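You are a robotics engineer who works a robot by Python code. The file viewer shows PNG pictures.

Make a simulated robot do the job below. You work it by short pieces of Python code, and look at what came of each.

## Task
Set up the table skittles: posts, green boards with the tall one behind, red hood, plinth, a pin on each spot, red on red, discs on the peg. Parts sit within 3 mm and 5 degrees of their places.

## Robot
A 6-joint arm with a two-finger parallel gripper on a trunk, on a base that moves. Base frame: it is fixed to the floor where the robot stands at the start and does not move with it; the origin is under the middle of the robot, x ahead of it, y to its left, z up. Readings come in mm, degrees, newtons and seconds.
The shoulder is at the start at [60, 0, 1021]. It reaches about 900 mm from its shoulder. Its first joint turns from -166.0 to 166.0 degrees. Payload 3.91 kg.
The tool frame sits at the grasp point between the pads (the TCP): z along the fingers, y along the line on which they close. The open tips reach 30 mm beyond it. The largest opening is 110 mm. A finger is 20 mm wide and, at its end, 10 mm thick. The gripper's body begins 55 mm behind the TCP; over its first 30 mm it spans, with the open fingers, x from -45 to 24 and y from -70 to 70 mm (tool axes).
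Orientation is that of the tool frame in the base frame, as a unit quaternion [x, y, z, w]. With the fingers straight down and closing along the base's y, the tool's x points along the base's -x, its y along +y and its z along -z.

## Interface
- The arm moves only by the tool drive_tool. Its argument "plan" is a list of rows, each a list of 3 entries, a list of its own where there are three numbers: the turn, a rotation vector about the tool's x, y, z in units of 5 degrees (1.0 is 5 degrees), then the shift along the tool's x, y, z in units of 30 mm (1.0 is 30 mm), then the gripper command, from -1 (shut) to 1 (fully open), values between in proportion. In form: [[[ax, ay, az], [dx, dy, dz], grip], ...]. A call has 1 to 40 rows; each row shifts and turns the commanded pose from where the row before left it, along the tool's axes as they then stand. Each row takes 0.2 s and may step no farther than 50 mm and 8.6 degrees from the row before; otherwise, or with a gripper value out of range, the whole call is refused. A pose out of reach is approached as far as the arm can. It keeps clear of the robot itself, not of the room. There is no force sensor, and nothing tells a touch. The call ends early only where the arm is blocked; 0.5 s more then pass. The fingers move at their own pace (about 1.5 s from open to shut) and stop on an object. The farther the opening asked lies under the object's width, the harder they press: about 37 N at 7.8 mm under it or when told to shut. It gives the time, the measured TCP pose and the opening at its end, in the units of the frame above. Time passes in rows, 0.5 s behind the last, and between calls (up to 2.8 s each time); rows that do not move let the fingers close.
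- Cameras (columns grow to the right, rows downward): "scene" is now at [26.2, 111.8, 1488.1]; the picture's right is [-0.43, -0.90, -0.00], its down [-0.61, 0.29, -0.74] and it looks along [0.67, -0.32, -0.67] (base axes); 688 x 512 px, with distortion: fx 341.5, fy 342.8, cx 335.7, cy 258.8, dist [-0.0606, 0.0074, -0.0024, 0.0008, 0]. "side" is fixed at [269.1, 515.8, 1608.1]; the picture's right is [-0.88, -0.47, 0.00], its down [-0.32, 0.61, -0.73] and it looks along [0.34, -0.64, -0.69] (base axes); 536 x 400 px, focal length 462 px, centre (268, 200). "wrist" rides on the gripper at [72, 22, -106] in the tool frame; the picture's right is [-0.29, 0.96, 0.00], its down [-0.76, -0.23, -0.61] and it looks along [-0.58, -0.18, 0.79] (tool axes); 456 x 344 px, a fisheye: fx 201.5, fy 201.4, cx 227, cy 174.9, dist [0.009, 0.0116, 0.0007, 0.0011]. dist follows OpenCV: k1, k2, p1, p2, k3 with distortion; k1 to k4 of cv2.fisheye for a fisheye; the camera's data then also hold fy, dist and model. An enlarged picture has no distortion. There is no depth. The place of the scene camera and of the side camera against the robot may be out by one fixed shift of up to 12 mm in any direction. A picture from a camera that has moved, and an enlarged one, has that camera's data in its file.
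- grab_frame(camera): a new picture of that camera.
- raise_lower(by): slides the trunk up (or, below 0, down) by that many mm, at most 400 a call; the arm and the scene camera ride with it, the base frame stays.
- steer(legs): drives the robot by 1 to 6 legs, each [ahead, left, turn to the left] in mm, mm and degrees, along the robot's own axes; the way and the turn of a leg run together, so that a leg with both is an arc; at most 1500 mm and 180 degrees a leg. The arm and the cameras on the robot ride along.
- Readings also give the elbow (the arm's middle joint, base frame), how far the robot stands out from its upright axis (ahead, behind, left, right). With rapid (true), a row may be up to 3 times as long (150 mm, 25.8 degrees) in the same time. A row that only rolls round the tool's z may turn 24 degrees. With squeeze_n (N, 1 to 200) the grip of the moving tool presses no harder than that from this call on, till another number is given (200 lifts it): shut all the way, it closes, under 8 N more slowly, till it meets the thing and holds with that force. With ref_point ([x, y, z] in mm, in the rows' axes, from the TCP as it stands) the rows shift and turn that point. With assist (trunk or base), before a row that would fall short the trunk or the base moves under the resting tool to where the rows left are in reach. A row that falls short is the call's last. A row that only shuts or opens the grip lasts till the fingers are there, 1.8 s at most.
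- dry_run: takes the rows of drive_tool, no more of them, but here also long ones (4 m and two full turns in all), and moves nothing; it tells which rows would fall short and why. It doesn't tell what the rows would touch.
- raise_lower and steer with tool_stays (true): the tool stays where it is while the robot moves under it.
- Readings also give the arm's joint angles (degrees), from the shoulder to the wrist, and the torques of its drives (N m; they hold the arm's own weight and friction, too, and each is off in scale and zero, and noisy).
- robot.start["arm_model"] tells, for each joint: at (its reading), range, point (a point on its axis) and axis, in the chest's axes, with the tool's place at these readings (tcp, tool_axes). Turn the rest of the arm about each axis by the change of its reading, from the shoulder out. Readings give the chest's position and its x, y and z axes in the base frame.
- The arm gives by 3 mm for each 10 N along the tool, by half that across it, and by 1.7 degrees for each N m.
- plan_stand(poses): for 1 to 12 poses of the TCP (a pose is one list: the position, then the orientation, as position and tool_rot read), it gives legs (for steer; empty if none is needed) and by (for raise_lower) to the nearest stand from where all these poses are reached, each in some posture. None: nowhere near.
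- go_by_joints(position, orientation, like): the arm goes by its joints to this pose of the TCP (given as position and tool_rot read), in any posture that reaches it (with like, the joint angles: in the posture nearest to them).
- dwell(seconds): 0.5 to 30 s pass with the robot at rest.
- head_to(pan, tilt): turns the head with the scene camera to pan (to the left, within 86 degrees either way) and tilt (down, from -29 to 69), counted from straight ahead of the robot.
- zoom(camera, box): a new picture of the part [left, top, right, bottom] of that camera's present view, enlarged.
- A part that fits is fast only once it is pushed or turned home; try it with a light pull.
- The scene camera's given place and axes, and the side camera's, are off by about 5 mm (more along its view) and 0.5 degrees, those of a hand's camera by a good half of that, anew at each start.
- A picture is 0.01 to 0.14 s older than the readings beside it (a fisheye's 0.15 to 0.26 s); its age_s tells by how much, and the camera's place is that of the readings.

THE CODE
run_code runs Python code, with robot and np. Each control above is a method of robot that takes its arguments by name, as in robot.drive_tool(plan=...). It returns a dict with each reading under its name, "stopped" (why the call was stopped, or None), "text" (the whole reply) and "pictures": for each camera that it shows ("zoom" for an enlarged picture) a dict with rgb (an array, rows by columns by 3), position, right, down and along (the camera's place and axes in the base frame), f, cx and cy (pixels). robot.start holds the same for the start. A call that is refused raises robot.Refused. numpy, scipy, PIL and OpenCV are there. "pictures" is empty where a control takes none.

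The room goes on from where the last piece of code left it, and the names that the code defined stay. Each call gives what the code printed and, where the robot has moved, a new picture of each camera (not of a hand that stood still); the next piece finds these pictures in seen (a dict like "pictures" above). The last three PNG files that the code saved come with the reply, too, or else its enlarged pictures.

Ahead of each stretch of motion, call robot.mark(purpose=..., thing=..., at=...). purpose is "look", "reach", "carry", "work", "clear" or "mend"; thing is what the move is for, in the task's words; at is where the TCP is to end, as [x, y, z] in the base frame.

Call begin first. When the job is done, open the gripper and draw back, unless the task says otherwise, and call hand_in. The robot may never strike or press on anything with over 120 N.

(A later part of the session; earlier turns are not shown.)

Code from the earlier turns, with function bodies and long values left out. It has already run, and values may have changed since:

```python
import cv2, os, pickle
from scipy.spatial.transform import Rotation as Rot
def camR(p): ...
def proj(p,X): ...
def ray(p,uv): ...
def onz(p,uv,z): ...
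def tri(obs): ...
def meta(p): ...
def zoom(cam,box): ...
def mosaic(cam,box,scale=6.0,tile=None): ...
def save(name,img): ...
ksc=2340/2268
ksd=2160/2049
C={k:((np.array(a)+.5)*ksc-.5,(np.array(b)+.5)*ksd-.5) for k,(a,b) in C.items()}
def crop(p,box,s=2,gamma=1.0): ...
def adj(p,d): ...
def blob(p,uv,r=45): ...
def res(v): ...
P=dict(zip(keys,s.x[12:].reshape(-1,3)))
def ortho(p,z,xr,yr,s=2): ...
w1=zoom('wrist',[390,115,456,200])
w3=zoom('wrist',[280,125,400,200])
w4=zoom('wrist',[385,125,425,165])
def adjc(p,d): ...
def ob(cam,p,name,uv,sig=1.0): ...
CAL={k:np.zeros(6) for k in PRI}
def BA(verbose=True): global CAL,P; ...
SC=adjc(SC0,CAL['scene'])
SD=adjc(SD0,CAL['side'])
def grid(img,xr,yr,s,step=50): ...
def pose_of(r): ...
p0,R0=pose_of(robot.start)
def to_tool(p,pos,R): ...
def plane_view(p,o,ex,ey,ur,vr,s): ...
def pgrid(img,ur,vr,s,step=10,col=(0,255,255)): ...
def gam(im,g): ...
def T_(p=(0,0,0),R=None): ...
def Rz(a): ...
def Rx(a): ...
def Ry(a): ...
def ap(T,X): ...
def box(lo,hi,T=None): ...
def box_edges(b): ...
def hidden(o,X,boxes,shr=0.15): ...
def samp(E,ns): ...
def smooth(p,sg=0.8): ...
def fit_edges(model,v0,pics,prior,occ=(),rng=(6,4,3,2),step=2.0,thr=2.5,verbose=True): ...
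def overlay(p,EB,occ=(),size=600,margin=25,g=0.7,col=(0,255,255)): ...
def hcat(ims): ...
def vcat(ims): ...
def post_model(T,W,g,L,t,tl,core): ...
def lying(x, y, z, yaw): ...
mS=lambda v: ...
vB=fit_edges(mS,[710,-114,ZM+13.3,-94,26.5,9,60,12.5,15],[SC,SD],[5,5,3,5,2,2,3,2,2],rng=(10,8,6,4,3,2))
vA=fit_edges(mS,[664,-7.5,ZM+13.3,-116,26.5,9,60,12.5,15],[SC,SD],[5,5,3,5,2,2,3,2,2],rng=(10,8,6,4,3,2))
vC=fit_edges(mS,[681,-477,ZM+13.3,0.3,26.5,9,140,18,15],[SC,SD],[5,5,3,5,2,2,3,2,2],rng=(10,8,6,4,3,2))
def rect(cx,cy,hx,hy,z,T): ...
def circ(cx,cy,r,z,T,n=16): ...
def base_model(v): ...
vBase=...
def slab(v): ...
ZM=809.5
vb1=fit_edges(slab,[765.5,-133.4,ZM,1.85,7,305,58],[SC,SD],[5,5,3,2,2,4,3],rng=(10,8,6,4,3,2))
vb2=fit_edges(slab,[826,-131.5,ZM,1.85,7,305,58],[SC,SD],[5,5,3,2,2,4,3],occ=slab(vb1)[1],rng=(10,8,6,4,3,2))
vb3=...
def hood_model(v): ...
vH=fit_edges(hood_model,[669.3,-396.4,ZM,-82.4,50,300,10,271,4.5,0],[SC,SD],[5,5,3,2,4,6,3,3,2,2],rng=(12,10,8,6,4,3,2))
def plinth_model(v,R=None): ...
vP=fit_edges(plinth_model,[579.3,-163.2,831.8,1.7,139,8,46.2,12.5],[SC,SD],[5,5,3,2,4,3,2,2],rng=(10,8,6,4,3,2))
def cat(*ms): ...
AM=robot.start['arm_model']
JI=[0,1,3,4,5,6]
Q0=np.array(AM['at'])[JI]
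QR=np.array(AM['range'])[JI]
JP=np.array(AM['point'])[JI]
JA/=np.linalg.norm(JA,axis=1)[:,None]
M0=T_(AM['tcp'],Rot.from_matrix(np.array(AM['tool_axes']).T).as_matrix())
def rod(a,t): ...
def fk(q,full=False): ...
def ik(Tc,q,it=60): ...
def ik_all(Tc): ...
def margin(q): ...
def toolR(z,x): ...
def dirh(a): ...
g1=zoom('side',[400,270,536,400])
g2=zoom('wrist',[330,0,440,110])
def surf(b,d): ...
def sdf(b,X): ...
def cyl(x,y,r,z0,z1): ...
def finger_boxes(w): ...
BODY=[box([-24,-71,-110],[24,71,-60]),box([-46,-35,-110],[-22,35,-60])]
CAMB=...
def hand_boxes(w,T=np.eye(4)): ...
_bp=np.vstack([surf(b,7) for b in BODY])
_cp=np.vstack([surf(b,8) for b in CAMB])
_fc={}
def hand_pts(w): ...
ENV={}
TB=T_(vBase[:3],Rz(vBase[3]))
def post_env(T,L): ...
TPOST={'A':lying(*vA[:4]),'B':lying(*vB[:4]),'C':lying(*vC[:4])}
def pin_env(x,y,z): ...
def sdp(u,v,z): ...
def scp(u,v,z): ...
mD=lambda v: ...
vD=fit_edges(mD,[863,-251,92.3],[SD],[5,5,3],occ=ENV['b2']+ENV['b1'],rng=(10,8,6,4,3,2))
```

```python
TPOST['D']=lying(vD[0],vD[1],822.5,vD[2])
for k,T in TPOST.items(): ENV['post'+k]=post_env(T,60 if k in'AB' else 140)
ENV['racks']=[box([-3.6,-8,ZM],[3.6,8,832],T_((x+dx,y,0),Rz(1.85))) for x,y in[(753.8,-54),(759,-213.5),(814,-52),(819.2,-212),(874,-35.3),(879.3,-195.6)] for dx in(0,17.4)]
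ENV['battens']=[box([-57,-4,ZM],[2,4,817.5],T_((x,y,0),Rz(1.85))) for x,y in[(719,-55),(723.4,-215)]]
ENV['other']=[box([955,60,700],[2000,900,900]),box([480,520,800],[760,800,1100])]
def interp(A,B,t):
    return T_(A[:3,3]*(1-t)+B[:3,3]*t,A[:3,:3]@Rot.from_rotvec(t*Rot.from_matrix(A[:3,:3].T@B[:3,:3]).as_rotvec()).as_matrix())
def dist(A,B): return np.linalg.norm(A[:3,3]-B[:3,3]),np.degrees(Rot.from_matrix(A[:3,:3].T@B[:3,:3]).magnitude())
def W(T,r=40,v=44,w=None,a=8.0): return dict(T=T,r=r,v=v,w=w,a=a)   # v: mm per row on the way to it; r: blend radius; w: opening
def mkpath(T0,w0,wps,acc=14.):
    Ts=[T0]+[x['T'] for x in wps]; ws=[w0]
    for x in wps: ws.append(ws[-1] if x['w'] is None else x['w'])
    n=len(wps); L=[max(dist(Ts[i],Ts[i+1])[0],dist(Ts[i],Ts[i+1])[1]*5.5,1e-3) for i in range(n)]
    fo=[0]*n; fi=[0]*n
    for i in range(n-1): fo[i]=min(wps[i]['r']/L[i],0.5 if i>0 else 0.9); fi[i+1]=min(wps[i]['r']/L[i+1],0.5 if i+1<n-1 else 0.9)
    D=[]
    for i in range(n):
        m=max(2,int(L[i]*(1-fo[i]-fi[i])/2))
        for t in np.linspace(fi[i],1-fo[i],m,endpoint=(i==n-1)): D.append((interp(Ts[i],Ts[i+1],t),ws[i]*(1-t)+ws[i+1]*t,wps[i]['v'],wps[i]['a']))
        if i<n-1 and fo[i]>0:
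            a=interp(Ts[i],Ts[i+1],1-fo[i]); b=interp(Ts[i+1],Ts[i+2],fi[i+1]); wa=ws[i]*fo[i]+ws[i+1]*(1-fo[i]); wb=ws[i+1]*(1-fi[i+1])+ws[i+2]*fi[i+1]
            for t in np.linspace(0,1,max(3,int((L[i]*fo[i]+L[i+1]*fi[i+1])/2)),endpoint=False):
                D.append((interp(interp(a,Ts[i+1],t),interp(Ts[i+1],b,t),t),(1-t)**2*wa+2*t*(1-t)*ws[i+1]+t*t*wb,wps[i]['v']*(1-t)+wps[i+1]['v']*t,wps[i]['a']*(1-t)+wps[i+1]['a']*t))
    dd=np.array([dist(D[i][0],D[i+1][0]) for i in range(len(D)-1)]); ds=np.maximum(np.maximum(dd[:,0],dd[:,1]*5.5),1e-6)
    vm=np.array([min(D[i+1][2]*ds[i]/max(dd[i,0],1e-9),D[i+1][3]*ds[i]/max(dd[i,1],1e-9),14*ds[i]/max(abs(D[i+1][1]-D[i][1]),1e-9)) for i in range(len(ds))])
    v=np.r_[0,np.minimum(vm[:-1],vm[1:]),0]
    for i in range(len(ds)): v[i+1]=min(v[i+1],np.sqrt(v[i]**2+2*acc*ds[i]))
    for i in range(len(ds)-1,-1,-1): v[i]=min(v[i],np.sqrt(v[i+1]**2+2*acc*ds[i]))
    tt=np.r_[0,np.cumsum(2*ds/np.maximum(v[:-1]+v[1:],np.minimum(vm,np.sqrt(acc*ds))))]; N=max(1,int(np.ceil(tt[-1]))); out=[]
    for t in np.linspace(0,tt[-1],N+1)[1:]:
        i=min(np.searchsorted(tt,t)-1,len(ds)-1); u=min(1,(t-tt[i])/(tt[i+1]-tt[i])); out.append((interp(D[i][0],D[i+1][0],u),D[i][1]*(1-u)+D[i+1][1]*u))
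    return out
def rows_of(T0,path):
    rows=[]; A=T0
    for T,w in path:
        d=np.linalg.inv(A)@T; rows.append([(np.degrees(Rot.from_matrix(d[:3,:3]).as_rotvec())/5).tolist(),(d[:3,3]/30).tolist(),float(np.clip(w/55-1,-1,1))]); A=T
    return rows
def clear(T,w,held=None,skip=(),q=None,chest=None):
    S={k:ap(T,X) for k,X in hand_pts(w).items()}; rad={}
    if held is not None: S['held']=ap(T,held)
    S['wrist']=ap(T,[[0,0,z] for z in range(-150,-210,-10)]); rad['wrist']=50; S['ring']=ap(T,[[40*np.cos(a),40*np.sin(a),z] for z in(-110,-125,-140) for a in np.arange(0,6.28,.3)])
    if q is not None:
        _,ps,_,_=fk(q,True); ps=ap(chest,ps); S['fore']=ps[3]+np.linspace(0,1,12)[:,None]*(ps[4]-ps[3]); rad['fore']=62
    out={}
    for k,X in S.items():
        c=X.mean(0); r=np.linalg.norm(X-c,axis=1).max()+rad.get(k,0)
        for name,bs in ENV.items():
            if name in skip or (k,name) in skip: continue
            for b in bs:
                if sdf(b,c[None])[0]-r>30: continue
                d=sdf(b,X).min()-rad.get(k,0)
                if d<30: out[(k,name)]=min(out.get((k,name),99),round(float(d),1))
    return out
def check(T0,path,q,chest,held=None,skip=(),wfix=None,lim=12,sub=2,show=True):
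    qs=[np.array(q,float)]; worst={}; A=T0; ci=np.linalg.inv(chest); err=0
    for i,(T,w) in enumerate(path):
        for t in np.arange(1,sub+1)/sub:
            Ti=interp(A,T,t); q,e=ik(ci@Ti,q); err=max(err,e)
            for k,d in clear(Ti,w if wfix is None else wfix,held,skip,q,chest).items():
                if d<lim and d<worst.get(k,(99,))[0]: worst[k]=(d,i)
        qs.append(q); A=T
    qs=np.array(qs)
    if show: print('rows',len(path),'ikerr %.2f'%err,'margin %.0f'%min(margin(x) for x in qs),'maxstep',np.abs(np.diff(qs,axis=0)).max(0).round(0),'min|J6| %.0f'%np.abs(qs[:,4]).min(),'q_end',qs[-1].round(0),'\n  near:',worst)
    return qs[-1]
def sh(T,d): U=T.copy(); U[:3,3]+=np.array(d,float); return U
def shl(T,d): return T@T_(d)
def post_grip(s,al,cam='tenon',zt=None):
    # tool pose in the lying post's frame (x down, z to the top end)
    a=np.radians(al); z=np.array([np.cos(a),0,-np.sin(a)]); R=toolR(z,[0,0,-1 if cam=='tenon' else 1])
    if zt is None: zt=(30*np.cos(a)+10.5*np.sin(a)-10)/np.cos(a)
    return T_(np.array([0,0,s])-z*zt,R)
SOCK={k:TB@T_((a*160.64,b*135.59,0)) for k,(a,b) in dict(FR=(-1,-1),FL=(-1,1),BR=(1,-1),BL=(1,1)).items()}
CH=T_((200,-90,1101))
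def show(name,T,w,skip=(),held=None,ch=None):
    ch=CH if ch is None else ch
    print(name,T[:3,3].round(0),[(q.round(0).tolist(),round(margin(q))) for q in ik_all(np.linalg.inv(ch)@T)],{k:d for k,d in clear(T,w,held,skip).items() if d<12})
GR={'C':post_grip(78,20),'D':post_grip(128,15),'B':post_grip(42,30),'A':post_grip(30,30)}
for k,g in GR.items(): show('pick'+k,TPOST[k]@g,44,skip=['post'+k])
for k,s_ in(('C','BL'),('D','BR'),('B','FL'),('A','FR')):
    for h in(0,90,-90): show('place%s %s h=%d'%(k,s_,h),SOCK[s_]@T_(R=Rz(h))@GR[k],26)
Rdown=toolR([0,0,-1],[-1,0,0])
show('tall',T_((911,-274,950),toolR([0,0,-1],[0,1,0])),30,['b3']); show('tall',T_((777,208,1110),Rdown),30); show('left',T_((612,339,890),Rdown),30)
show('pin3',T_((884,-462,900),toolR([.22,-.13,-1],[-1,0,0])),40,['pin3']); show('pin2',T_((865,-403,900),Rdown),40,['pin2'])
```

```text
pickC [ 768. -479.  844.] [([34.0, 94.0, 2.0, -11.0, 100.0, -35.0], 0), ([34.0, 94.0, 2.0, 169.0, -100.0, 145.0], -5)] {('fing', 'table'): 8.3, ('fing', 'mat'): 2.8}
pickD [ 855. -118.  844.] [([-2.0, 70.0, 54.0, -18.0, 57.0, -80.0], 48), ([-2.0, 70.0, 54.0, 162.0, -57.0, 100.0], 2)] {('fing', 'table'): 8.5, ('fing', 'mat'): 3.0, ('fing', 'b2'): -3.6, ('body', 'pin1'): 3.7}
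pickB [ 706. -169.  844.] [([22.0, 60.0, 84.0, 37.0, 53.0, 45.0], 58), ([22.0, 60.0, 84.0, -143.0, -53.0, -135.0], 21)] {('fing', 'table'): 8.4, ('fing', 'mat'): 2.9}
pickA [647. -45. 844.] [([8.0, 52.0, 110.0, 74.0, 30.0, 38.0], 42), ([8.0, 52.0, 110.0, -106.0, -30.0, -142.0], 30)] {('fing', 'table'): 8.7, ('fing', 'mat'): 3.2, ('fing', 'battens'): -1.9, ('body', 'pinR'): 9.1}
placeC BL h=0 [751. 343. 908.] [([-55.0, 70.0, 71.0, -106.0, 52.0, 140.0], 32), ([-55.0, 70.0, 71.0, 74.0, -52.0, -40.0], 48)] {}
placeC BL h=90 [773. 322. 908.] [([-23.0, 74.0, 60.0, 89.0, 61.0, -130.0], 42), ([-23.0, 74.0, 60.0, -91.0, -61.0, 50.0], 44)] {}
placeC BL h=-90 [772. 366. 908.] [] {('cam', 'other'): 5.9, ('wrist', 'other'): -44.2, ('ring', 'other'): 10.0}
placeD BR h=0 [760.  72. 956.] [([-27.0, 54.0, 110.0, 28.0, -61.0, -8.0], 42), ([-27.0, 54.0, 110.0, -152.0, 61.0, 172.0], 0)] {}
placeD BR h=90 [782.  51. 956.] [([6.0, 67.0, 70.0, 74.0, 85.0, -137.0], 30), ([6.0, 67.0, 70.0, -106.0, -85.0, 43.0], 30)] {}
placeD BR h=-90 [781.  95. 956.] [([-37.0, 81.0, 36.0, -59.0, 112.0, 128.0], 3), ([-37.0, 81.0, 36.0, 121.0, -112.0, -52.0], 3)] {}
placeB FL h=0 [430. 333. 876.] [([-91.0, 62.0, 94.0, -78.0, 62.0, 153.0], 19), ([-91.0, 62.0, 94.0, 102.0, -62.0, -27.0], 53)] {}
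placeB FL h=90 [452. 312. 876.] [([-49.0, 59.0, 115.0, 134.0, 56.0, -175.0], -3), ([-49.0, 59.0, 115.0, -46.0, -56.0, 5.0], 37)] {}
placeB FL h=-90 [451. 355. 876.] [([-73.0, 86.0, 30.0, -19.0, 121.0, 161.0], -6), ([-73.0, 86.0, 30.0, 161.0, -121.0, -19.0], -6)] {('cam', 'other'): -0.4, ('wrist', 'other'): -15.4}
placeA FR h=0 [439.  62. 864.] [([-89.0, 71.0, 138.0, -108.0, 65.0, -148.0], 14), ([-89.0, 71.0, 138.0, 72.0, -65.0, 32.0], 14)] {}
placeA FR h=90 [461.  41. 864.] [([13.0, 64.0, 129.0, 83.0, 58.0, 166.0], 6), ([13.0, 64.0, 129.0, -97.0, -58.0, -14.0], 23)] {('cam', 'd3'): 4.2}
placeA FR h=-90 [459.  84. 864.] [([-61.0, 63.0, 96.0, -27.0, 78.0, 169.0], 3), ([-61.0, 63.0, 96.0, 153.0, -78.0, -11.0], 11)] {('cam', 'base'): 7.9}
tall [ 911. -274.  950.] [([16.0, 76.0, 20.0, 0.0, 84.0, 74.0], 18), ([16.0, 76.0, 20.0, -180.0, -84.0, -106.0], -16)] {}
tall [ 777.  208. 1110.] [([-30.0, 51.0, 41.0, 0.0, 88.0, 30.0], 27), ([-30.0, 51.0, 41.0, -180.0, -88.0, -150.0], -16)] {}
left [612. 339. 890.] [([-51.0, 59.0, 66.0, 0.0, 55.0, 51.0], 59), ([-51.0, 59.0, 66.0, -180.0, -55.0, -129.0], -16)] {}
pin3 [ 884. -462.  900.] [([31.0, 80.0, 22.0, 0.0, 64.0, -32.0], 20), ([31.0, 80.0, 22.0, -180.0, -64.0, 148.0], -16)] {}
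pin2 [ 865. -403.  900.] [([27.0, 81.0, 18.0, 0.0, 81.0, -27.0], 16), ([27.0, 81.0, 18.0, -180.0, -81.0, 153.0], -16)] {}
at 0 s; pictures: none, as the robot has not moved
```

```python
LOG=[]
def upd(r):
    global ST,TC,QC,CH
    ST=r; TC=T_(*pose_of(r)); QC=np.array(r['joint angles'])[JI]; CH=T_(r['chest position'],Rot.from_matrix(np.array(r['chest axes']).T).as_matrix()); LOG.append({k:v for k,v in r.items() if k not in('pictures',)})
    return r
GR['C']=post_grip(88,12)
robot.mark(purpose='reach',thing='long post',at=(TPOST['C']@GR['C'])[:3,3].round(0).tolist())
r=robot.raise_lower(by=80); print(r['text'])
r=robot.steer(legs=[[200,-100,0]]); print(r['text'])
r=upd(robot.head_to(pan=-3,tilt=56)); print(r['text'])
```

```text
time: 1.5
position: [252.5, -357.7, 1123.3]
tool_rot: [0.0, 1.0, 0.0, 0.001]
gripper_width: 110.1
joint angles: [61.8, 19.6, 0.0, 87.1, 0.0, 73.3, -61.8]
joint torques: [-0.38, -10.41, -0.31, -5.49, -0.03, -0.02, -0.05]
elbow: [102.8, -82.6, 1454.3]
trunk travel left (down, up): [-541.0, 49.0]
robot x, y, heading: [0.2, 0.1, 0.5]
stands out: [305.0, 296.0, 296.0, 429.0]
chest position: [-0.7, -1.0, 1100.3]
chest axes: [[1.0, 0.0, -0.0001], [0.0, 1.0, 0.0003], [0.0001, -0.0003, 1.0]]
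head pan, tilt: [-25.2, 42.0]
time: 3.3
position: [456.5, -456.9, 1123.9]
tool_rot: [0.0, 1.0, 0.0, 0.001]
gripper_width: 110.1
joint angles: [61.8, 19.5, 0.0, 87.2, 0.0, 73.4, -61.7]
joint torques: [-0.21, -9.39, -0.71, -5.88, -0.1, -0.06, 0.08]
elbow: [307.5, -180.6, 1453.2]
trunk travel left (down, up): [-541.0, 49.0]
robot x, y, heading: [205.2, -99.6, 0.2]
stands out: [304.0, 296.0, 296.0, 428.0]
chest position: [202.7, -100.1, 1100.6]
chest axes: [[1.0, 0.0, 0.0003], [0.0, 1.0, -0.0001], [-0.0003, 0.0001, 1.0]]
head pan, tilt: [-25.2, 42.0]
time: 4.6
position: [456.3, -457.9, 1123.0]
tool_rot: [0.0, 1.0, 0.0, 0.001]
gripper_width: 110.1
joint angles: [61.7, 19.5, 0.0, 87.1, 0.0, 73.4, -61.7]
joint torques: [-0.1, -10.59, -0.5, -5.66, -0.05, -0.03, -0.06]
elbow: [307.5, -180.6, 1453.2]
trunk travel left (down, up): [-541.0, 49.0]
robot x, y, heading: [205.2, -99.7, 0.2]
stands out: [305.0, 296.0, 296.0, 428.0]
chest position: [203.2, -100.5, 1100.6]
chest axes: [[1.0, 0.0, -0.0001], [0.0, 1.0, 0.0003], [0.0001, -0.0003, 1.0]]
head pan, tilt: [-3.0, 55.9]
at 5 s; pictures: scene, wrist, side
```

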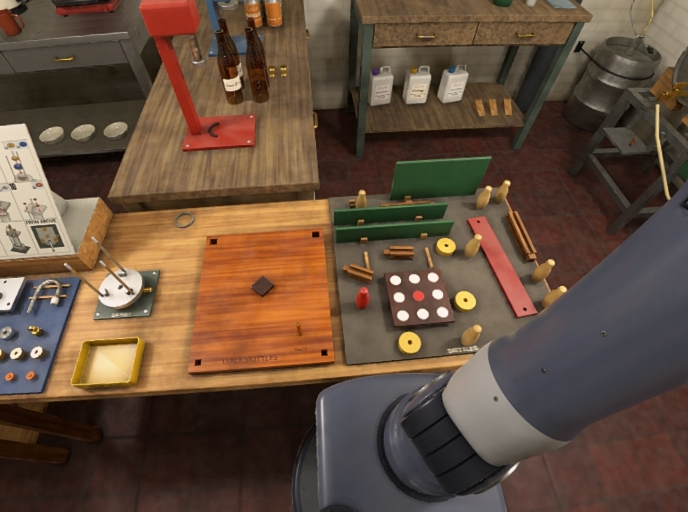

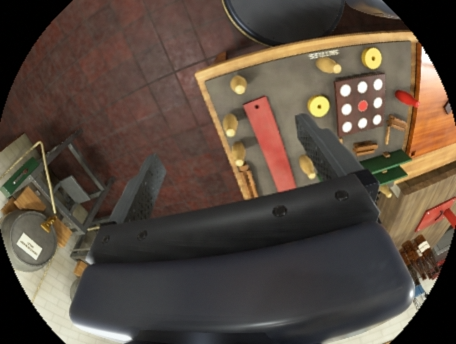

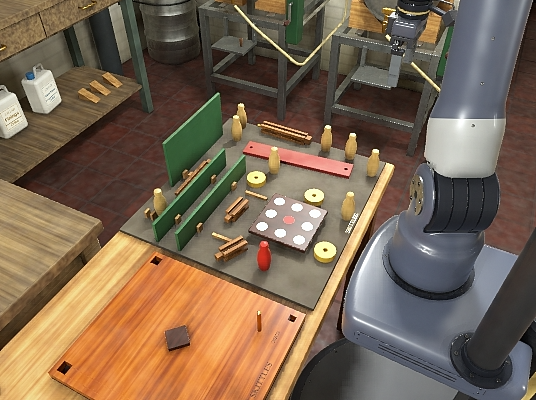

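```python
print(meta(to_tool(seen['wrist'],TC[:3,3],TC[:3,:3]))); print(meta(seen['scene']))
SC1=mosaic('scene',[180,145,575,385]); save('sc1.png',SC1['rgb']); print(SC1['rgb'].shape)
def tiles(cam,X,scale=6,pad=4,maxn=40):
    """enlarged pictures that cover the 3D points X"""
    base=robot.grab_frame(camera=cam)['pictures'][cam]; H,Wd=base['rgb'].shape[:2]; q=adjc(base,CAL[cam]); X=np.atleast_2d(X)
    uv=proj(q,X); d=X-q['position']; ok=(uv[:,0]>0)&(uv[:,0]<Wd)&(uv[:,1]>0)&(uv[:,1]<H)&(d@q['along']>0.45*np.linalg.norm(d,axis=1)); uv=uv[ok]
    tw,th=(Wd/scale,H/scale) if cam!='wrist' else (Wd/scale,Wd/scale); out=[]
    while len(uv) and len(out)<maxn:
        a=uv[np.argmin(uv[:,0])]; m=(uv[:,0]<a[0]+tw-2*pad)&(np.abs(uv[:,1]-a[1])<th-2*pad); best=None
        for y0 in np.linspace(a[1]-(th-2*pad)+.01,a[1],12):
            mm=m&(uv[:,1]>=y0-1e-6)&(uv[:,1]<=y0+th-2*pad)
            if best is None or mm.sum()>best.sum(): best=mm
        c=(uv[best].min(0)+uv[best].max(0))/2; x0=np.clip(c[0]-tw/2,0,Wd-tw); y0=np.clip(c[1]-th/2,0,H-th)
        p=zoom(cam,[x0,y0,x0+tw,y0+th]); p['cam']=cam; out.append(p); uv=uv[~best]
    return out
def epts(m,d=4): E=m[0]; return samp(E,[max(2,int(np.linalg.norm(a-b)/d)) for a,b in E])[0]
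WT1=tiles('wrist',epts(cat(plinth_model(vP),hood_model(vH),mS(vA),mS(vB))))
print(len(WT1)); save('a.png',vcat([hcat([p['rgb'] for p in WT1[i:i+3]]) for i in range(0,len(WT1),3)]))
```

```text
{'position': array([  71.59,   22.1 , -106.94]), 'right': array([-0.29,  0.96, -0.  ]), 'down': array([-0.76, -0.23, -0.61]), 'along': array([-0.58, -0.17,  0.8 ]), 'f': 201.5, 'cx': 227.0, 'cy': 174.9, 'fy': 201.4, 'dist': array([0.01, 0.01, 0.  , 0.  ]), 'model': 'fisheye', 'age_s': 0.243}
{'position': array([ 223.3,   48.8, 1546.8]), 'right': array([-0.05, -1.  , -0.  ]), 'down': array([-0.83,  0.04, -0.56]), 'along': array([ 0.56, -0.03, -0.83]), 'f': 341.5, 'cx': 335.7, 'cy': 258.8, 'fy': 342.8, 'dist': array([-0.06,  0.01, -0.  ,  0.  ,  0.  ]), 'model': 'radial', 'age_s': 0.047}
(1488, 2449, 3)
6
at 5 s; pictures: a.png
```

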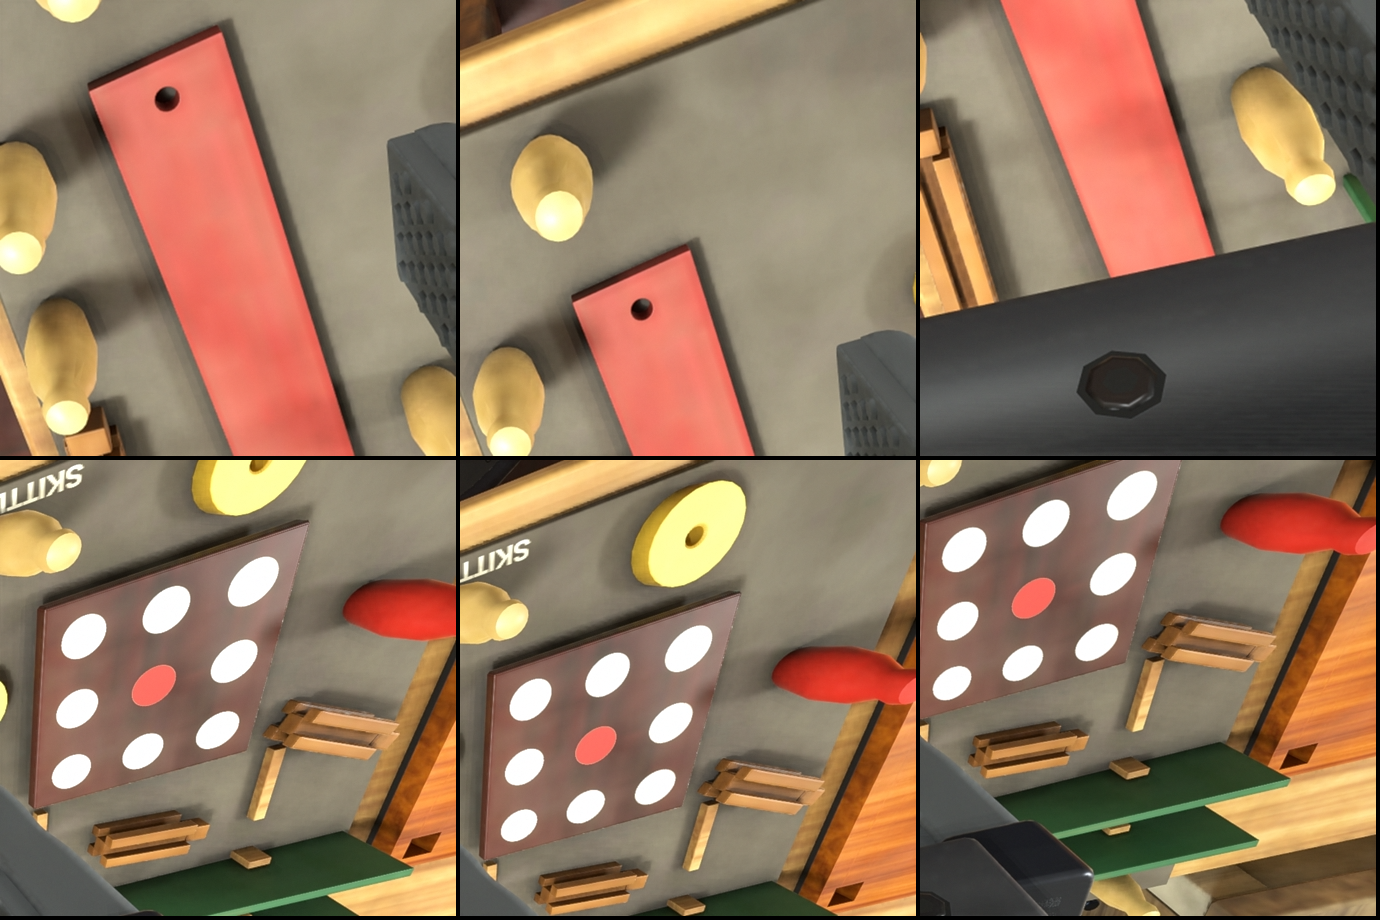

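View /workdir/runs/start0/sc1.png

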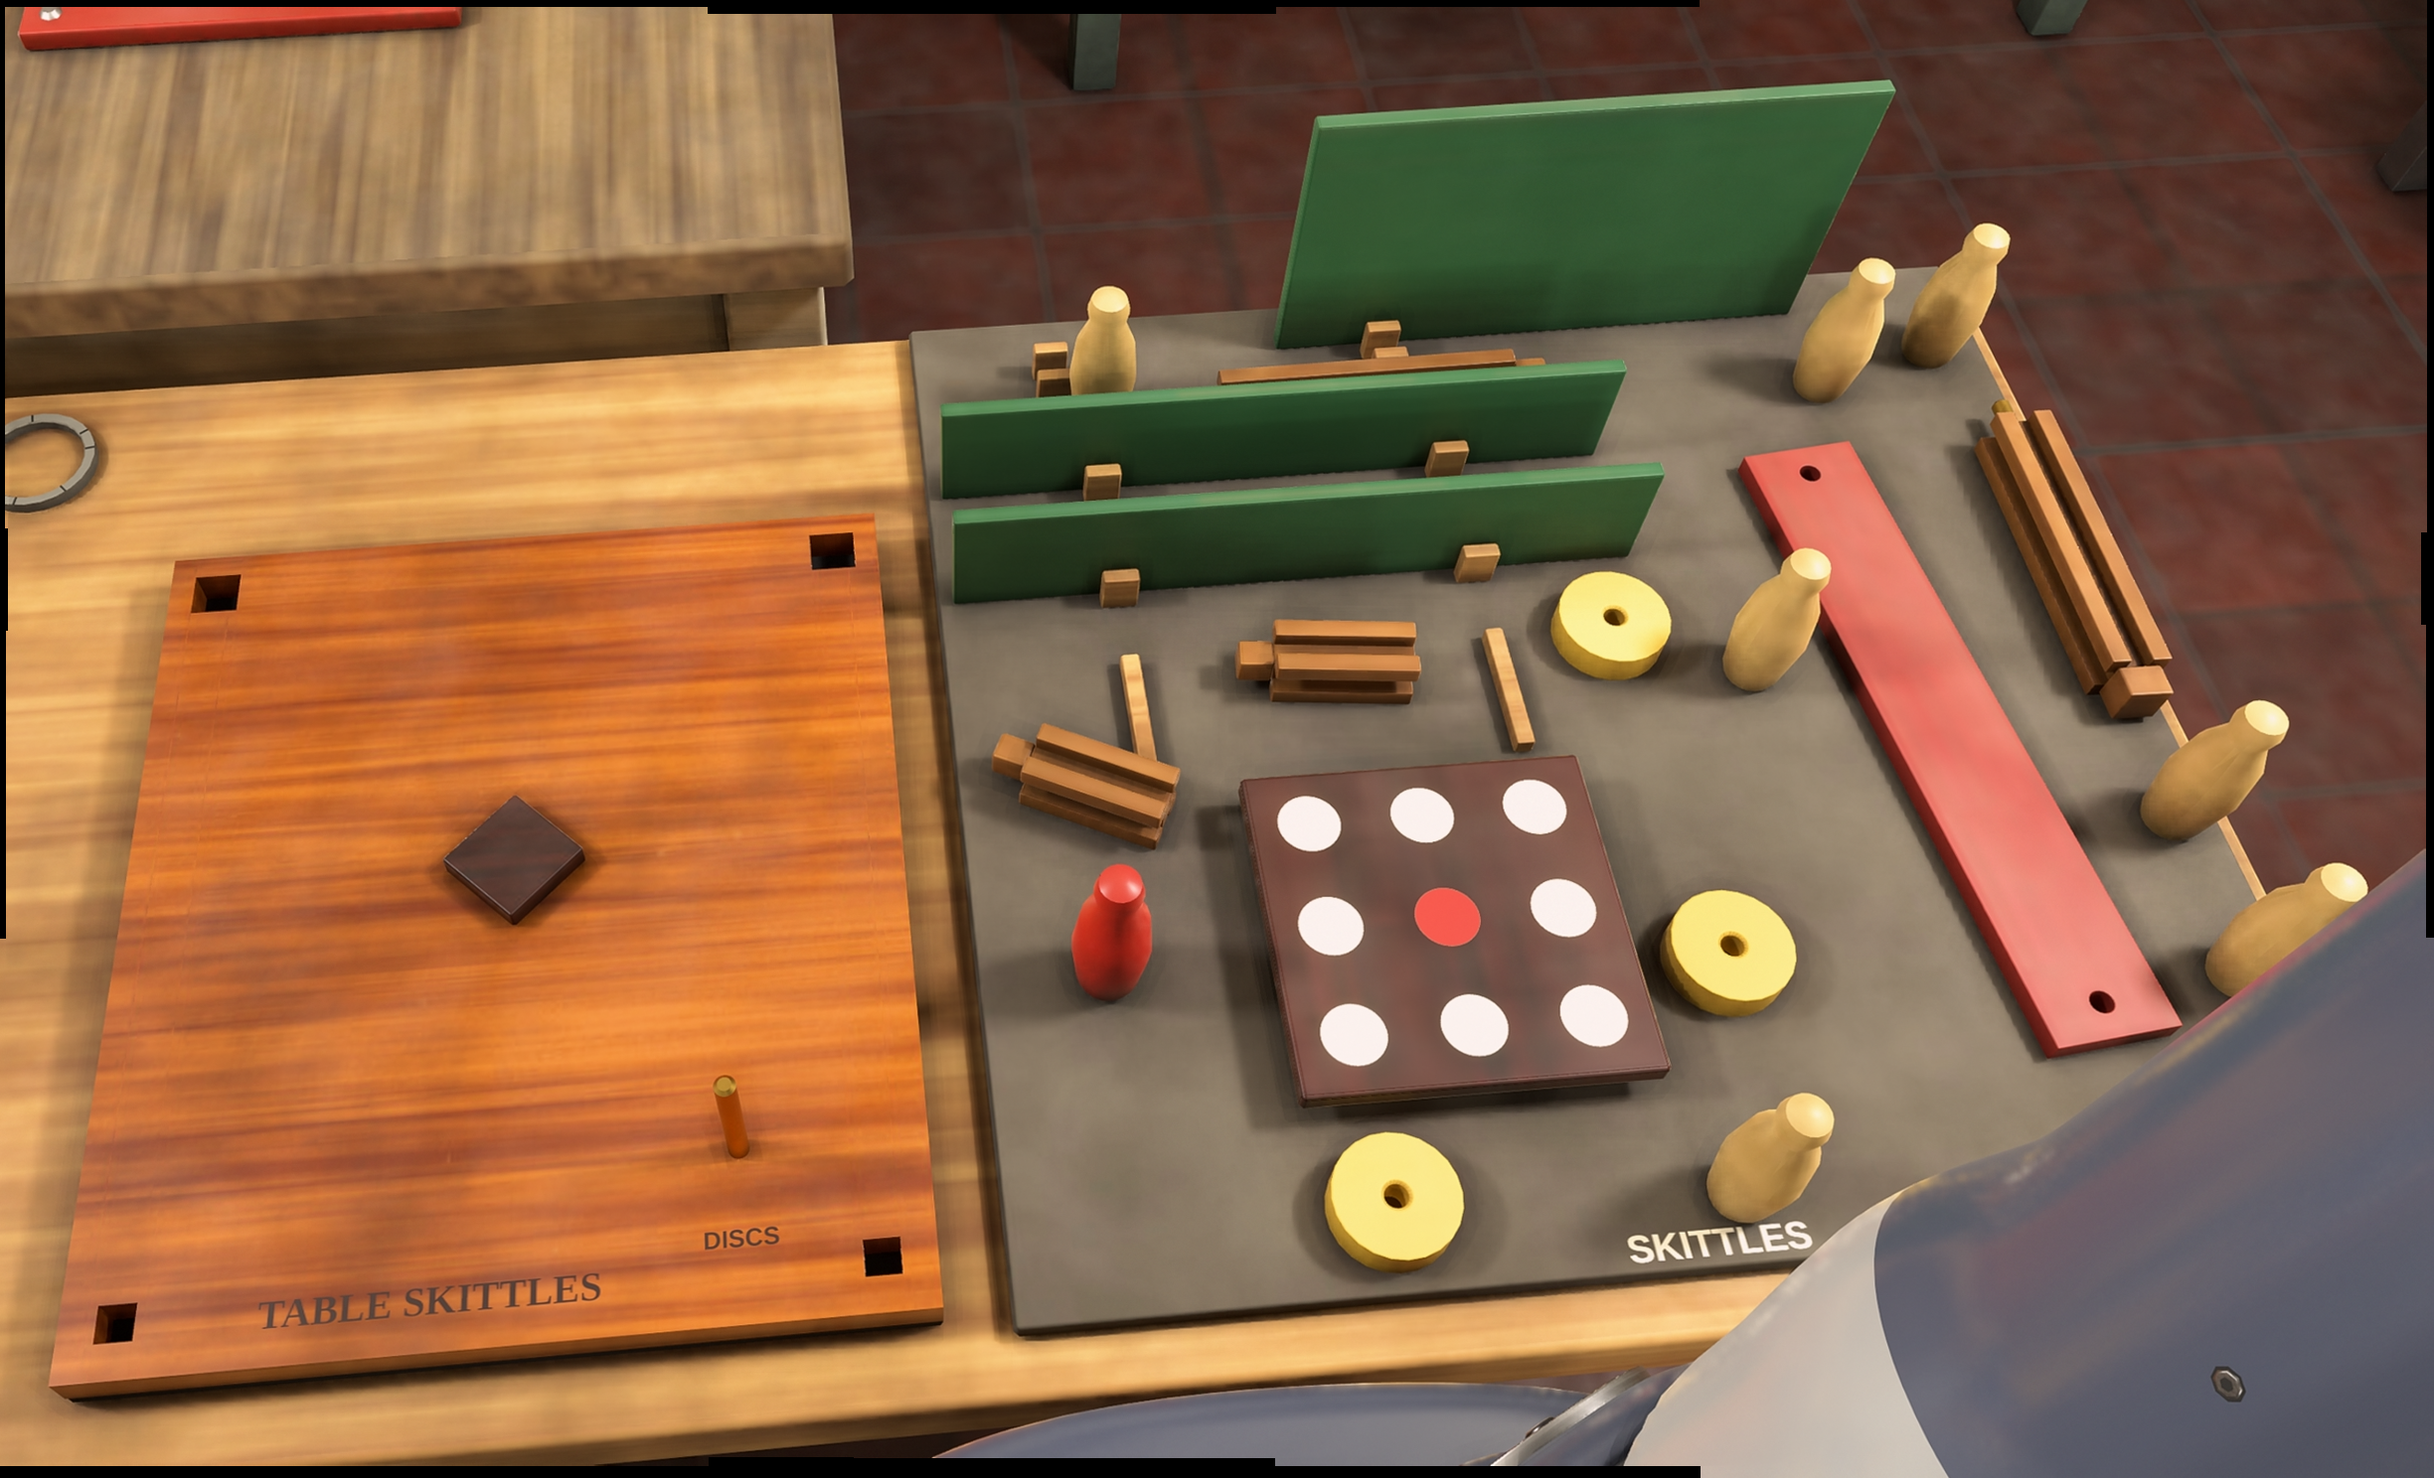

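```python
def measure(p,X,D,occ,R_,thr=2.5):
    im=smooth(p); H,Wd=im.shape[:2]; o=np.array(p['position'])
    fr=(X-o)@np.array(p['along'])>5
    uv=proj(p,X); ok=fr&(uv[:,0]>R_+3)&(uv[:,0]<Wd-R_-4)&(uv[:,1]>R_+3)&(uv[:,1]<H-R_-4); i=np.nonzero(ok)[0]
    if len(i): i=i[~hidden(o,X[i],occ)]
    if len(i)==0: return None
    uv=uv[i]; t=proj(p,X[i]+D[i]*0.5)-uv; t/=np.maximum(np.linalg.norm(t,axis=1),1e-9)[:,None]; n=np.c_[-t[:,1],t[:,0]]
    s=np.arange(-R_-1,R_+1.01,0.5); prof=0
    for k in(-1.5,0,1.5):
        q=uv[:,None,:]+s[None,:,None]*n[:,None,:]+k*t[:,None,:]
        prof=prof+cv2.remap(im,q[...,0].astype(np.float32),q[...,1].astype(np.float32),cv2.INTER_LINEAR)/3
    g=np.linalg.norm(prof[:,2:]-prof[:,:-2],axis=2); sg=s[1:-1]
    gw=g*np.exp(-0.5*(sg/(R_*0.9))**2); pk=np.zeros_like(g,bool); pk[:,1:-1]=(g[:,1:-1]>=g[:,2:])&(g[:,1:-1]>=g[:,:-2])
    j=np.argmax(gw*pk,1); r=np.arange(len(i)); good=pk[r,j]&(g[r,j]>thr); j=np.clip(j,1,len(sg)-2)
    a_,b_,c_=g[r,j-1],g[r,j],g[r,j+1]; off=sg[j]+0.25*(a_-c_)/np.minimum(a_-2*b_+c_,-1e-6)
    if not good.any(): return None
    return i[good],(uv+off[:,None]*n)[good],n[good],(np.minimum(1,b_/12)**.5)[good]
def jfit(models,views,occ=(),rng=(6,4,3,2),step=2.5,verbose=True,thr=2.5):
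    """models: {name:(fn,v0,prior)}; views: {name:(pics,prior6 or None,extra occluders)}; Gauss-Newton, robust"""
    V={k:np.array(m[1],float) for k,m in models.items()}; Dc={k:np.zeros(6) for k in views}; off={}; n=0
    for k in models: off['m',k]=n; n+=len(V[k])
    for k in views: off['c',k]=n; n+=6
    pri=np.concatenate([np.array(m[2],float) for m in models.values()]+[np.full(6,1e-6) if v[1] is None else np.array(v[1],float) for v in views.values()]); pri=np.maximum(pri,1e-6)
    x0=np.concatenate(list(V.values())+list(Dc.values())); x=x0.copy()
    ns={k:[max(2,int(np.linalg.norm(a-b)/step)) for a,b in m[0](V[k])[0]] for k,m in models.items()}
    for p in sum([list(v[0]) for v in views.values()],[]): smooth(p)
    def unpack():
        for k in models: V[k]=x[off['m',k]:off['m',k]+len(V[k])].copy()
        for k in views: Dc[k]=x[off['c',k]:off['c',k]+6].copy()
    for R_ in rng:
        EB={k:m[0](V[k]) for k,m in models.items()}; allB=sum([list(b[1]) for b in EB.values()],[])+list(occ); XD={k:samp(EB[k][0],ns[k]) for k in models}; M=[]
        for c,vw in views.items():
            for p in vw[0]:
                q=adjc(p,Dc[c])
                for k in models:
                    m=measure(q,*XD[k],allB+list(vw[2] if len(vw)>2 else []),R_,thr)
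                    if m is not None: M.append((c,p,k,m))
        for it in range(4):
            X={k:samp(m[0](V[k])[0],ns[k])[0] for k,m in models.items()}; dX={}
            for k,m in models.items():
                dX[k]=[None if pri[off['m',k]+j]<2e-6 else (samp(m[0](V[k]+1e-3*np.eye(len(V[k]))[j])[0],ns[k])[0]-X[k]) for j in range(len(V[k]))]
            Hs=np.diag(1/pri**2); g=(x-x0)/pri**2; rs={}
            for c,p,k,(i,uv,nn,w) in M:
                q=adjc(p,Dc[c]); f=lambda q,Y:((proj(q,Y)-uv)*nn).sum(1); r=f(q,X[k][i]); cols=[];ix=[]
                for j,d in enumerate(dX[k]):
                    if d is not None: cols.append((f(q,X[k][i]+d[i])-r)/1e-3); ix.append(off['m',k]+j)
                if views[c][1] is not None:
                    for j in range(6): cols.append((f(adjc(p,Dc[c]+1e-3*np.eye(6)[j]),X[k][i])-r)/1e-3); ix.append(off['c',c]+j)
                rs.setdefault((c,k),[]).append(r)
                if not ix: continue
                J=np.array(cols).T; fs=max(0.7,R_/4); ww=w*w/(1+(r/fs)**2)*p.get('w',1)**2
                Hs[np.ix_(ix,ix)]+=J.T@(J*ww[:,None]); g[ix]+=J.T@(r*ww)
            x-=np.linalg.solve(Hs,g); unpack()
    sdv=np.sqrt(np.diag(np.linalg.inv(Hs)))
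    if verbose:
        print({c+':'+k:(len(np.concatenate(r)),round(float(np.median(np.abs(np.concatenate(r)))),2)) for (c,k),r in rs.items()})
        for k in models:
            if np.max(models[k][2])>0: print(' ',k,V[k],'sd',sdv[off['m',k]:off['m',k]+len(V[k])])
        for k in views:
            if views[k][1] is not None: print('  cam',k,Dc[k],'sd',sdv[off['c',k]:off['c',k]+6])
    return V,Dc
SC1a=adjc(SC1,CAL['scene'])
k_=1/1.0042; c_=np.array([600,-100,1100.])
def scl(p): return c_+(np.array(p[:3])-c_)*k_
def sclcam(p): q=dict(p); q['position']=scl(p['position']); return q
vB0=np.r_[scl(vBase),1.84,160,135,13.35,19.38,180,155,12.3,0,39,9]
MOD={'base':(base_model,vB0,[0,0,0,0,0,0,1,1,1,1,1,1,1,1]),
 'b1':(slab,np.r_[scl(vb1),vb1[3:]*[1,k_,k_,k_]],[3]*7),'b2':(slab,np.r_[scl(vb2),vb2[3:]*[1,k_,k_,k_]],[3]*7),'b3':(slab,np.r_[scl(vb3),vb3[3:]*[1,k_,k_,k_]],[3]*7),
 'hood':(hood_model,np.r_[scl(vH),vH[3],vH[4:]*k_],[3]*10),'plinth':(plinth_model,np.r_[scl(vP),1.69,138,8,46,12.7],[3,3,3,3,1,.01,1,1]),
 'A':(mS,np.r_[scl(vA),vA[3:]],[3]*9),'B':(mS,np.r_[scl(vB),vB[3:]],[3]*9),'C':(mS,np.r_[scl(vC),vC[3:]],[3]*9)}
PINOCC=[box([x-14,y-14,ZM],[x+14,y+14,886]) for x,y,_ in [P[k] for k in P if k.startswith('pin')]]
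# first put the new scene view onto the model
_,d=jfit({k:(m[0],m[1],np.zeros(len(m[1]))) for k,m in MOD.items()},{'s1':([sclcam(SC1a)],[5,5,5,.5,.5,.5])},PINOCC,rng=(20,14,10,6,4,3),step=5)
V0={'s0':sclcam(SC),'sd':sclcam(SD),'s1':adjc(sclcam(SC1a),d['s1'])}
VV,d=jfit(MOD,{k:([p],[5,5,5,.5,.5,.5]) for k,p in V0.items()},PINOCC,rng=(4,3,2,2))
V1={k:adjc(p,d[k]) for k,p in V0.items()}
```

```text
{'s1:base': (356, 0.11), 's1:b1': (220, 0.2), 's1:b2': (222, 0.2), 's1:b3': (239, 0.34), 's1:hood': (256, 0.26), 's1:plinth': (453, 0.38), 's1:A': (132, 0.34), 's1:B': (131, 0.28), 's1:C': (248, 0.14)}
  cam s1 [-0.22 -0.79  1.55  0.04 -0.02  0.03] sd [0.13 0.17 0.06 0.01 0.01 0.  ]
{'s0:base': (731, 0.16), 's0:b1': (426, 0.16), 's0:b2': (313, 0.26), 's0:b3': (404, 0.34), 's0:hood': (437, 0.14), 's0:plinth': (626, 0.34), 's0:A': (189, 0.28), 's0:B': (249, 0.29), 's0:C': (491, 0.14), 'sd:base': (558, 0.08), 'sd:b1': (430, 0.14), 'sd:b2': (431, 0.12), 'sd:b3': (473, 0.19), 'sd:hood': (443, 0.1), 'sd:plinth': (609, 0.82), 'sd:A': (252, 0.15), 'sd:B': (256, 0.21), 'sd:C': (490, 0.13), 's1:base': (731, 0.09), 's1:b1': (431, 0.13), 's1:b2': (431, 0.13), 's1:b3': (467, 0.23), 's1:hood': (446, 0.08), 's1:plinth': (627, 0.29), 's1:A': (250, 0.17), 's1:B': (251, 0.25), 's1:C': (493, 0.18)}
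  base [616.23 202.04 823.02   1.84 160.   135.    13.31  19.34 180.   155.    12.26  -0.    38.98   8.96] sd [0.   0.   0.   0.   0.   0.   0.07 0.07 0.04 0.03 0.06 0.04 0.05 0.1 ]
  b1 [ 765.15 -133.08  811.41    1.84    7.39  305.11   57.03] sd [0.1  0.1  0.13 0.01 0.04 0.13 0.06]
  b2 [ 825.2  -131.23  811.31    1.83    7.44  305.11   56.97] sd [0.12 0.1  0.15 0.02 0.04 0.13 0.07]
  b3 [ 909.27 -273.06  811.67    2.22    7.49  255.6   136.91] sd [0.15 0.13 0.17 0.02 0.05 0.12 0.08]
  hood [ 668.47 -394.38  811.26  -82.42   51.76  299.68    9.48  269.88    4.55    0.14] sd [0.15 0.19 0.2  0.02 0.05 0.12 0.05 0.14 0.04 0.06]
  plinth [ 579.31 -162.79  833.03    1.68  139.32    8.01   45.98   12.75] sd [0.08 0.09 0.11 0.02 0.06 0.01 0.02 0.02]
  A [ 664.03   -7.15  824.19 -115.25   25.37    9.35   59.47   11.94   14.78] sd [0.09 0.09 0.13 0.07 0.05 0.08 0.08 0.11 0.11]
  B [ 709.68 -114.67  823.86  -94.24   25.33    9.41   59.22   11.88   14.83] sd [0.11 0.1  0.14 0.07 0.05 0.08 0.1  0.11 0.1 ]
  C [ 680.87 -477.59  824.02    0.71   25.25    9.2   139.55   17.71   14.52] sd [0.19 0.24 0.23 0.03 0.03 0.05 0.14 0.11 0.09]
  cam s0 [ 0.08  0.99  0.14  0.06 -0.01  0.02] sd [0.19 0.24 0.17 0.01 0.01 0.01]
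  cam sd [-0.67  0.13 -0.27  0.01  0.04 -0.01] sd [0.29 0.25 0.17 0.01 0.02 0.01]
  cam s1 [ 0.03  0.47  0.03  0.03 -0.    0.01] sd [0.21 0.28 0.16 0.02 0.01 0.01]
at 5 s; pictures: none, as the robot has not moved
```

```python
WORLD={k:(MOD[k][0],VV[k]) for k in MOD}
def fixed(keys): return {k:(WORLD[k][0],WORLD[k][1],np.zeros(len(WORLD[k][1]))) for k in keys}
def camT(p): return T_(p['position'],camR(p))
def setcam(p,T): q=dict(p); q['position']=T[:3,3].copy(); q['right'],q['down'],q['along']=T[:3,:3].T; return q
def dT(d): return T_(d[:3],Rot.from_rotvec(np.radians(d[3:6])).as_matrix())
def vec(T): return np.r_[T[:3,3],np.degrees(Rot.from_matrix(T[:3,:3]).as_rotvec())]
inv=np.linalg.inv
HE=[]  # (reported cam T, tcp reading, cam T in the model)
def locate(pics,keys,Tt,w,T0=None,rng=(20,12,8,5,3,2),extra=(),step=2.5,prior=[5,5,5,.6,.6,.6]):
    T0=camT(pics[0])@dT(CAL['wrist']) if T0 is None else T0
    _,d=jfit(fixed(keys),{'w':([setcam(p,T0) for p in pics],prior,hand_boxes(w,Tt))},list(PINOCC)+list(extra),rng=rng,step=step)
    return T0@dT(d['w'])
Tv=locate(WT1,['hood','plinth','A','B','C','b1','base'],TC,110); HE.append((camT(WT1[0]),TC.copy(),Tv)); print(vec(inv(HE[-1][0])@Tv))
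Tv=locate([w1,w3,w4],['base'],T_(p0,R0),110); HE.append((camT(w1),T_(p0,R0),Tv)); print(vec(inv(HE[-1][0])@Tv))
# fingers in the wrist picture
def fing_model(v,w):
    hx,zt=v; E=[]
    for s in(-1,1):
        y=s*w/2; E+=[(np.array([hx,y,-40]),np.array([hx,y,zt-2.])),(np.array([-hx,y,-12]),np.array([-hx,y,zt-2.])),(np.array([-hx+1,y,zt]),np.array([hx-1,y,zt]))]
    return E,[]
FT=tiles('wrist',ap(TC,epts(fing_model([10,30],110.1))),scale=5)
Xn=inv(TC)@camT(FT[0]); print(vec(inv(inv(HE[1][1])@HE[1][0])@Xn))
V_,d=jfit({'f':(lambda v:fing_model(v,110.1),[10,30],[.3,.3])},{'w':([setcam(p,Xn@dT(CAL['wrist'])) for p in FT],[3,3,3,.1,.1,.1],BODY)},rng=(20,14,10,6,4,3),step=1,thr=1)
Xf=Xn@dT(CAL['wrist'])@dT(d['w']); print(Xf[:3,3],vec(inv(Xn)@Xf))
save('a.png',hcat([overlay(setcam(p,Xf),fing_model(V_['f'],110.1),size=600,margin=60) for p in FT]))
```

```text
{'w:hood': (510, 0.3), 'w:C': (318, 0.67), 'w:b1': (347, 0.22), 'w:plinth': (1695, 0.35), 'w:A': (730, 0.28), 'w:B': (742, 0.21), 'w:base': (308, 0.19)}
  cam w [ 2.16  0.18  0.59 -0.05 -0.19 -0.01] sd [0.09 0.17 0.11 0.02 0.01 0.01]
[ 1.78  0.84 -0.14 -0.43  0.05  0.11]
{'w:base': (463, 0.2)}
  cam w [ 5.06 -2.45  4.3  -0.09  0.05  0.28] sd [0.98 1.09 1.41 0.08 0.06 0.08]
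[ 4.7  -1.76  3.57 -0.47  0.29  0.4 ]
[ 0.76  0.31 -0.27  0.02  0.11  0.02]
{'w:f': (251, 0.28)}
  f [ 9.65 29.95] sd [0.02 0.3 ]
  cam w [ 0.82 -2.57  3.75 -0.16 -0.12 -0.09] sd [0.16 0.23 0.25 0.06 0.06 0.04]
[  71.13   22.44 -103.37] [ 0.46 -1.9   3.05 -0.54  0.12  0.04]
at 5 s; pictures: a.png
```

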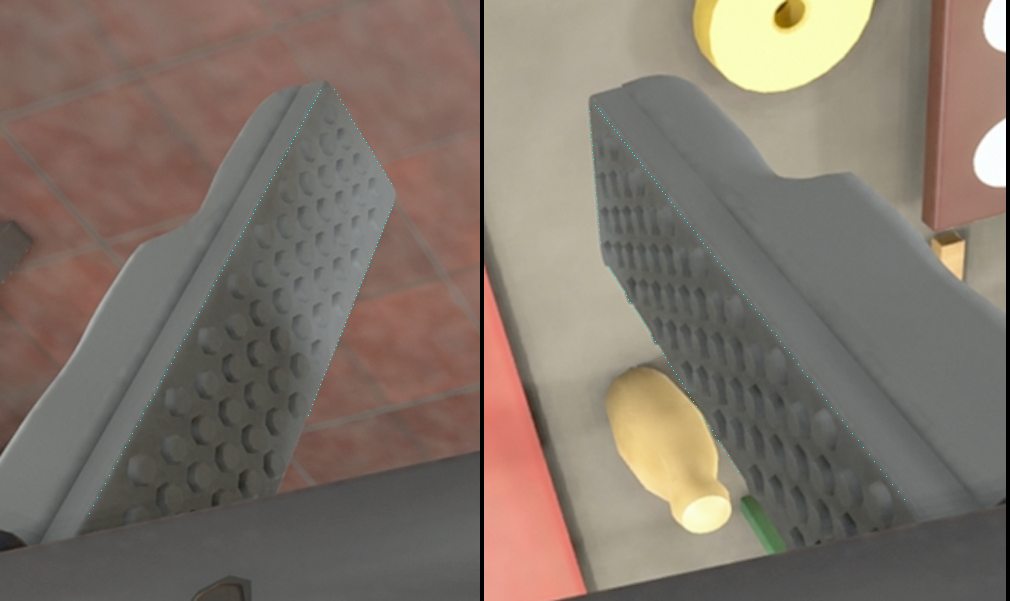

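```python
XW=Xf.copy()
G=HE[0][2]@inv(TC@XW); print('tool in model',(G@TC)[:3,3],'reading',TC[:3,3],vec(G)[3:])
G=T_((G@TC)[:3,3]-TC[:3,3]); print(G[:3,3])
ZM=811.2; ZB=823.02
vBase=VV['base']; TB=T_(vBase[:3],Rz(vBase[3])); vb1,vb2,vb3,vH,vP=[VV[k] for k in('b1','b2','b3','hood','plinth')]
SC,SD,S1=V1['s0'],V1['sd'],V1['s1']
p1={'pinR':(1127,888),'pin1':(1116,301),'pin2':(1887,272),'pin3':(2003,238),'pin4':(1822,567),'pin5':(2281,722),'pin6':(2359,888),'pin8':(1821,1122),'d1':(1624,620),'d2':(1743,951),'d3':(1406,1203),'peg':(729,1093)}
for k in ['pinR']+['pin%d'%i for i in range(1,9)]+['d1','d2','d3','peg']:
    P[k],e=tri([(SC,C[k][0]),(SD,C[k][1])]+([(S1,p1[k])] if k in p1 else [])); print(k,P[k],e)
mD=lambda v: post_model(lying(v[0],v[1],824.0,v[2]),25.3,9.3,139.6,17.8,14.7,12)
V_,_=jfit({'D':(mD,np.r_[scl([*vD[:2],822.5])[:2],vD[2]],[3,3,2])},{'sd':([SD],None),'s1':([S1],None)},slab(vb1)[1]+slab(vb2)[1],rng=(5,4,3,2)); vD=V_['D']
TPOST={k:lying(VV[k][0],VV[k][1],824.0,VV[k][3]) for k in'ABC'}; TPOST['D']=lying(vD[0],vD[1],824.0,vD[2])
for k,T in TPOST.items(): ENV['post'+k]=post_env(T,60 if k in'AB' else 140)
ENV['table']=[box([-5,-505,700],[520,1200,805.5],T_((413,0,0),Rz(1.84)))]; ENV['mat']=[box([0,0,800],[487,-519,ZM],T_((436.4,15,0),Rz(1.85)))]
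ENV['base']=[box([-180,-155,-19],[180,155,0],TB)]; ENV['boss']=[box([-20,-20,0],[20,20,9.5],TB@T_((12.26,0,0),Rz(45)))]; ENV['peg']=[cyl(*P['peg'][:2],4.2,ZB,882)]
for k,v in(('b1',vb1),('b2',vb2),('b3',vb3),('hood',vH)): ENV[k]=slab(v)[1]
ENV['plinth']=[box([-69.7,-69.7,-8],[69.7,69.7,0],T_(vP[:3],Rz(vP[3])))]
for k in P:
    if k.startswith('pin'): ENV[k]=pin_env(*P[k][:2],ZM)
for k in('d1','d2','d3'): ENV[k]=[cyl(*P[k][:2],25,ZM,ZM+16)]
for k in('racks','battens'): ENV[k]=[(T_(scl(b[0][:3,3]),b[0][:3,:3]),b[1]) for b in ENV[k]]
SOCK={k:TB@T_((a*160,b*135,0)) for k,(a,b) in dict(FR=(-1,-1),FL=(-1,1),BR=(1,-1),BL=(1,1)).items()}
WCMD=110.
def cur(): return G@TC
def plan(wps,held=None,skip=(),wfix=None,T0=None,lim=12,acc=14.):
    T0=cur() if T0 is None else T0; path=mkpath(T0,WCMD,wps,acc); check(T0,path,QC,G@CH,held,skip,wfix,lim); return T0,path
def run(pl,extra=0,**kw):
    global WCMD
    T0,path=pl; rows=rows_of(T0,path); rows+=[[[0,0,0],[0,0,0],rows[-1][2]]]*extra
    assert len(rows)<=40,len(rows)
    r=upd(robot.drive_tool(plan=rows,**kw)); WCMD=path[-1][1]; e=inv(path[-1][0])@cur()
    print('t',r['time'],'stopped',r['stopped'],'pos',cur()[:3,3],'err',cur()[:3,3]-path[-1][0][:3,3],vec(e)[3:],'w',r['gripper_width'],'q',QC); return r
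gC=TPOST['C']@GR['C']; pre=shl(gC,[0,0,-60])
pl=plan([W(shl(gC,[0,0,-150]),r=90,w=60),W(pre,w=50)]); print(robot.dry_run(plan=rows_of(*pl))['text'])
```

```text
tool in model [ 456.67 -456.79 1127.05] reading [ 456.3 -457.9 1123. ] [ 0.02  0.11 -0.1 ]
[0.37 1.11 4.05]
pinR [572.85 -30.9  886.55] [0.65, 0.33, 0.41]
pin1 [863.95 -55.86 887.15] [0.23, 0.4, 0.47]
pin2 [ 862.68 -400.62  887.74] [0.2, 0.09, 0.23]
pin3 [ 882.11 -460.26  887.06] [0.36, 0.13, 0.32]
pin4 [ 701.63 -323.05  888.13] [0.17, 0.07, 0.23]
pin5 [ 619.22 -476.45  887.31] [0.29, 0.05, 0.32]
pin6 [ 547.59 -475.15  887.06] [0.18, 0.14, 0.23]
pin7 [ 472.07 -435.97  887.13] [0.1, 0.1]
pin8 [ 470.44 -254.8   887.13] [0.19, 0.23, 0.11]
d1 [ 723.47 -265.51  825.87] [0.12, 0.07, 0.18]
d2 [ 564.4  -273.99  825.88] [0.1, 0.05, 0.12]
d3 [ 471.49 -125.1   826.23] [0.1, 0.17, 0.17]
peg [504.28 113.04 881.36] [0.37, 0.14, 0.29]
{'sd:D': (144, 0.12), 's1:D': (128, 0.18)}
  D [ 859.38 -250.26   92.45] sd [0.07 0.1  0.05]
rows 14 ikerr 0.02 margin 15 maxstep [ 4.  8. 12.  1.  5.  4.] min|J6| 73 q_end [ 34.  80.  20.  -7.  90. -34.] 
  near: {}
every row is in reach
at 5 s; pictures: scene, wrist, side
```

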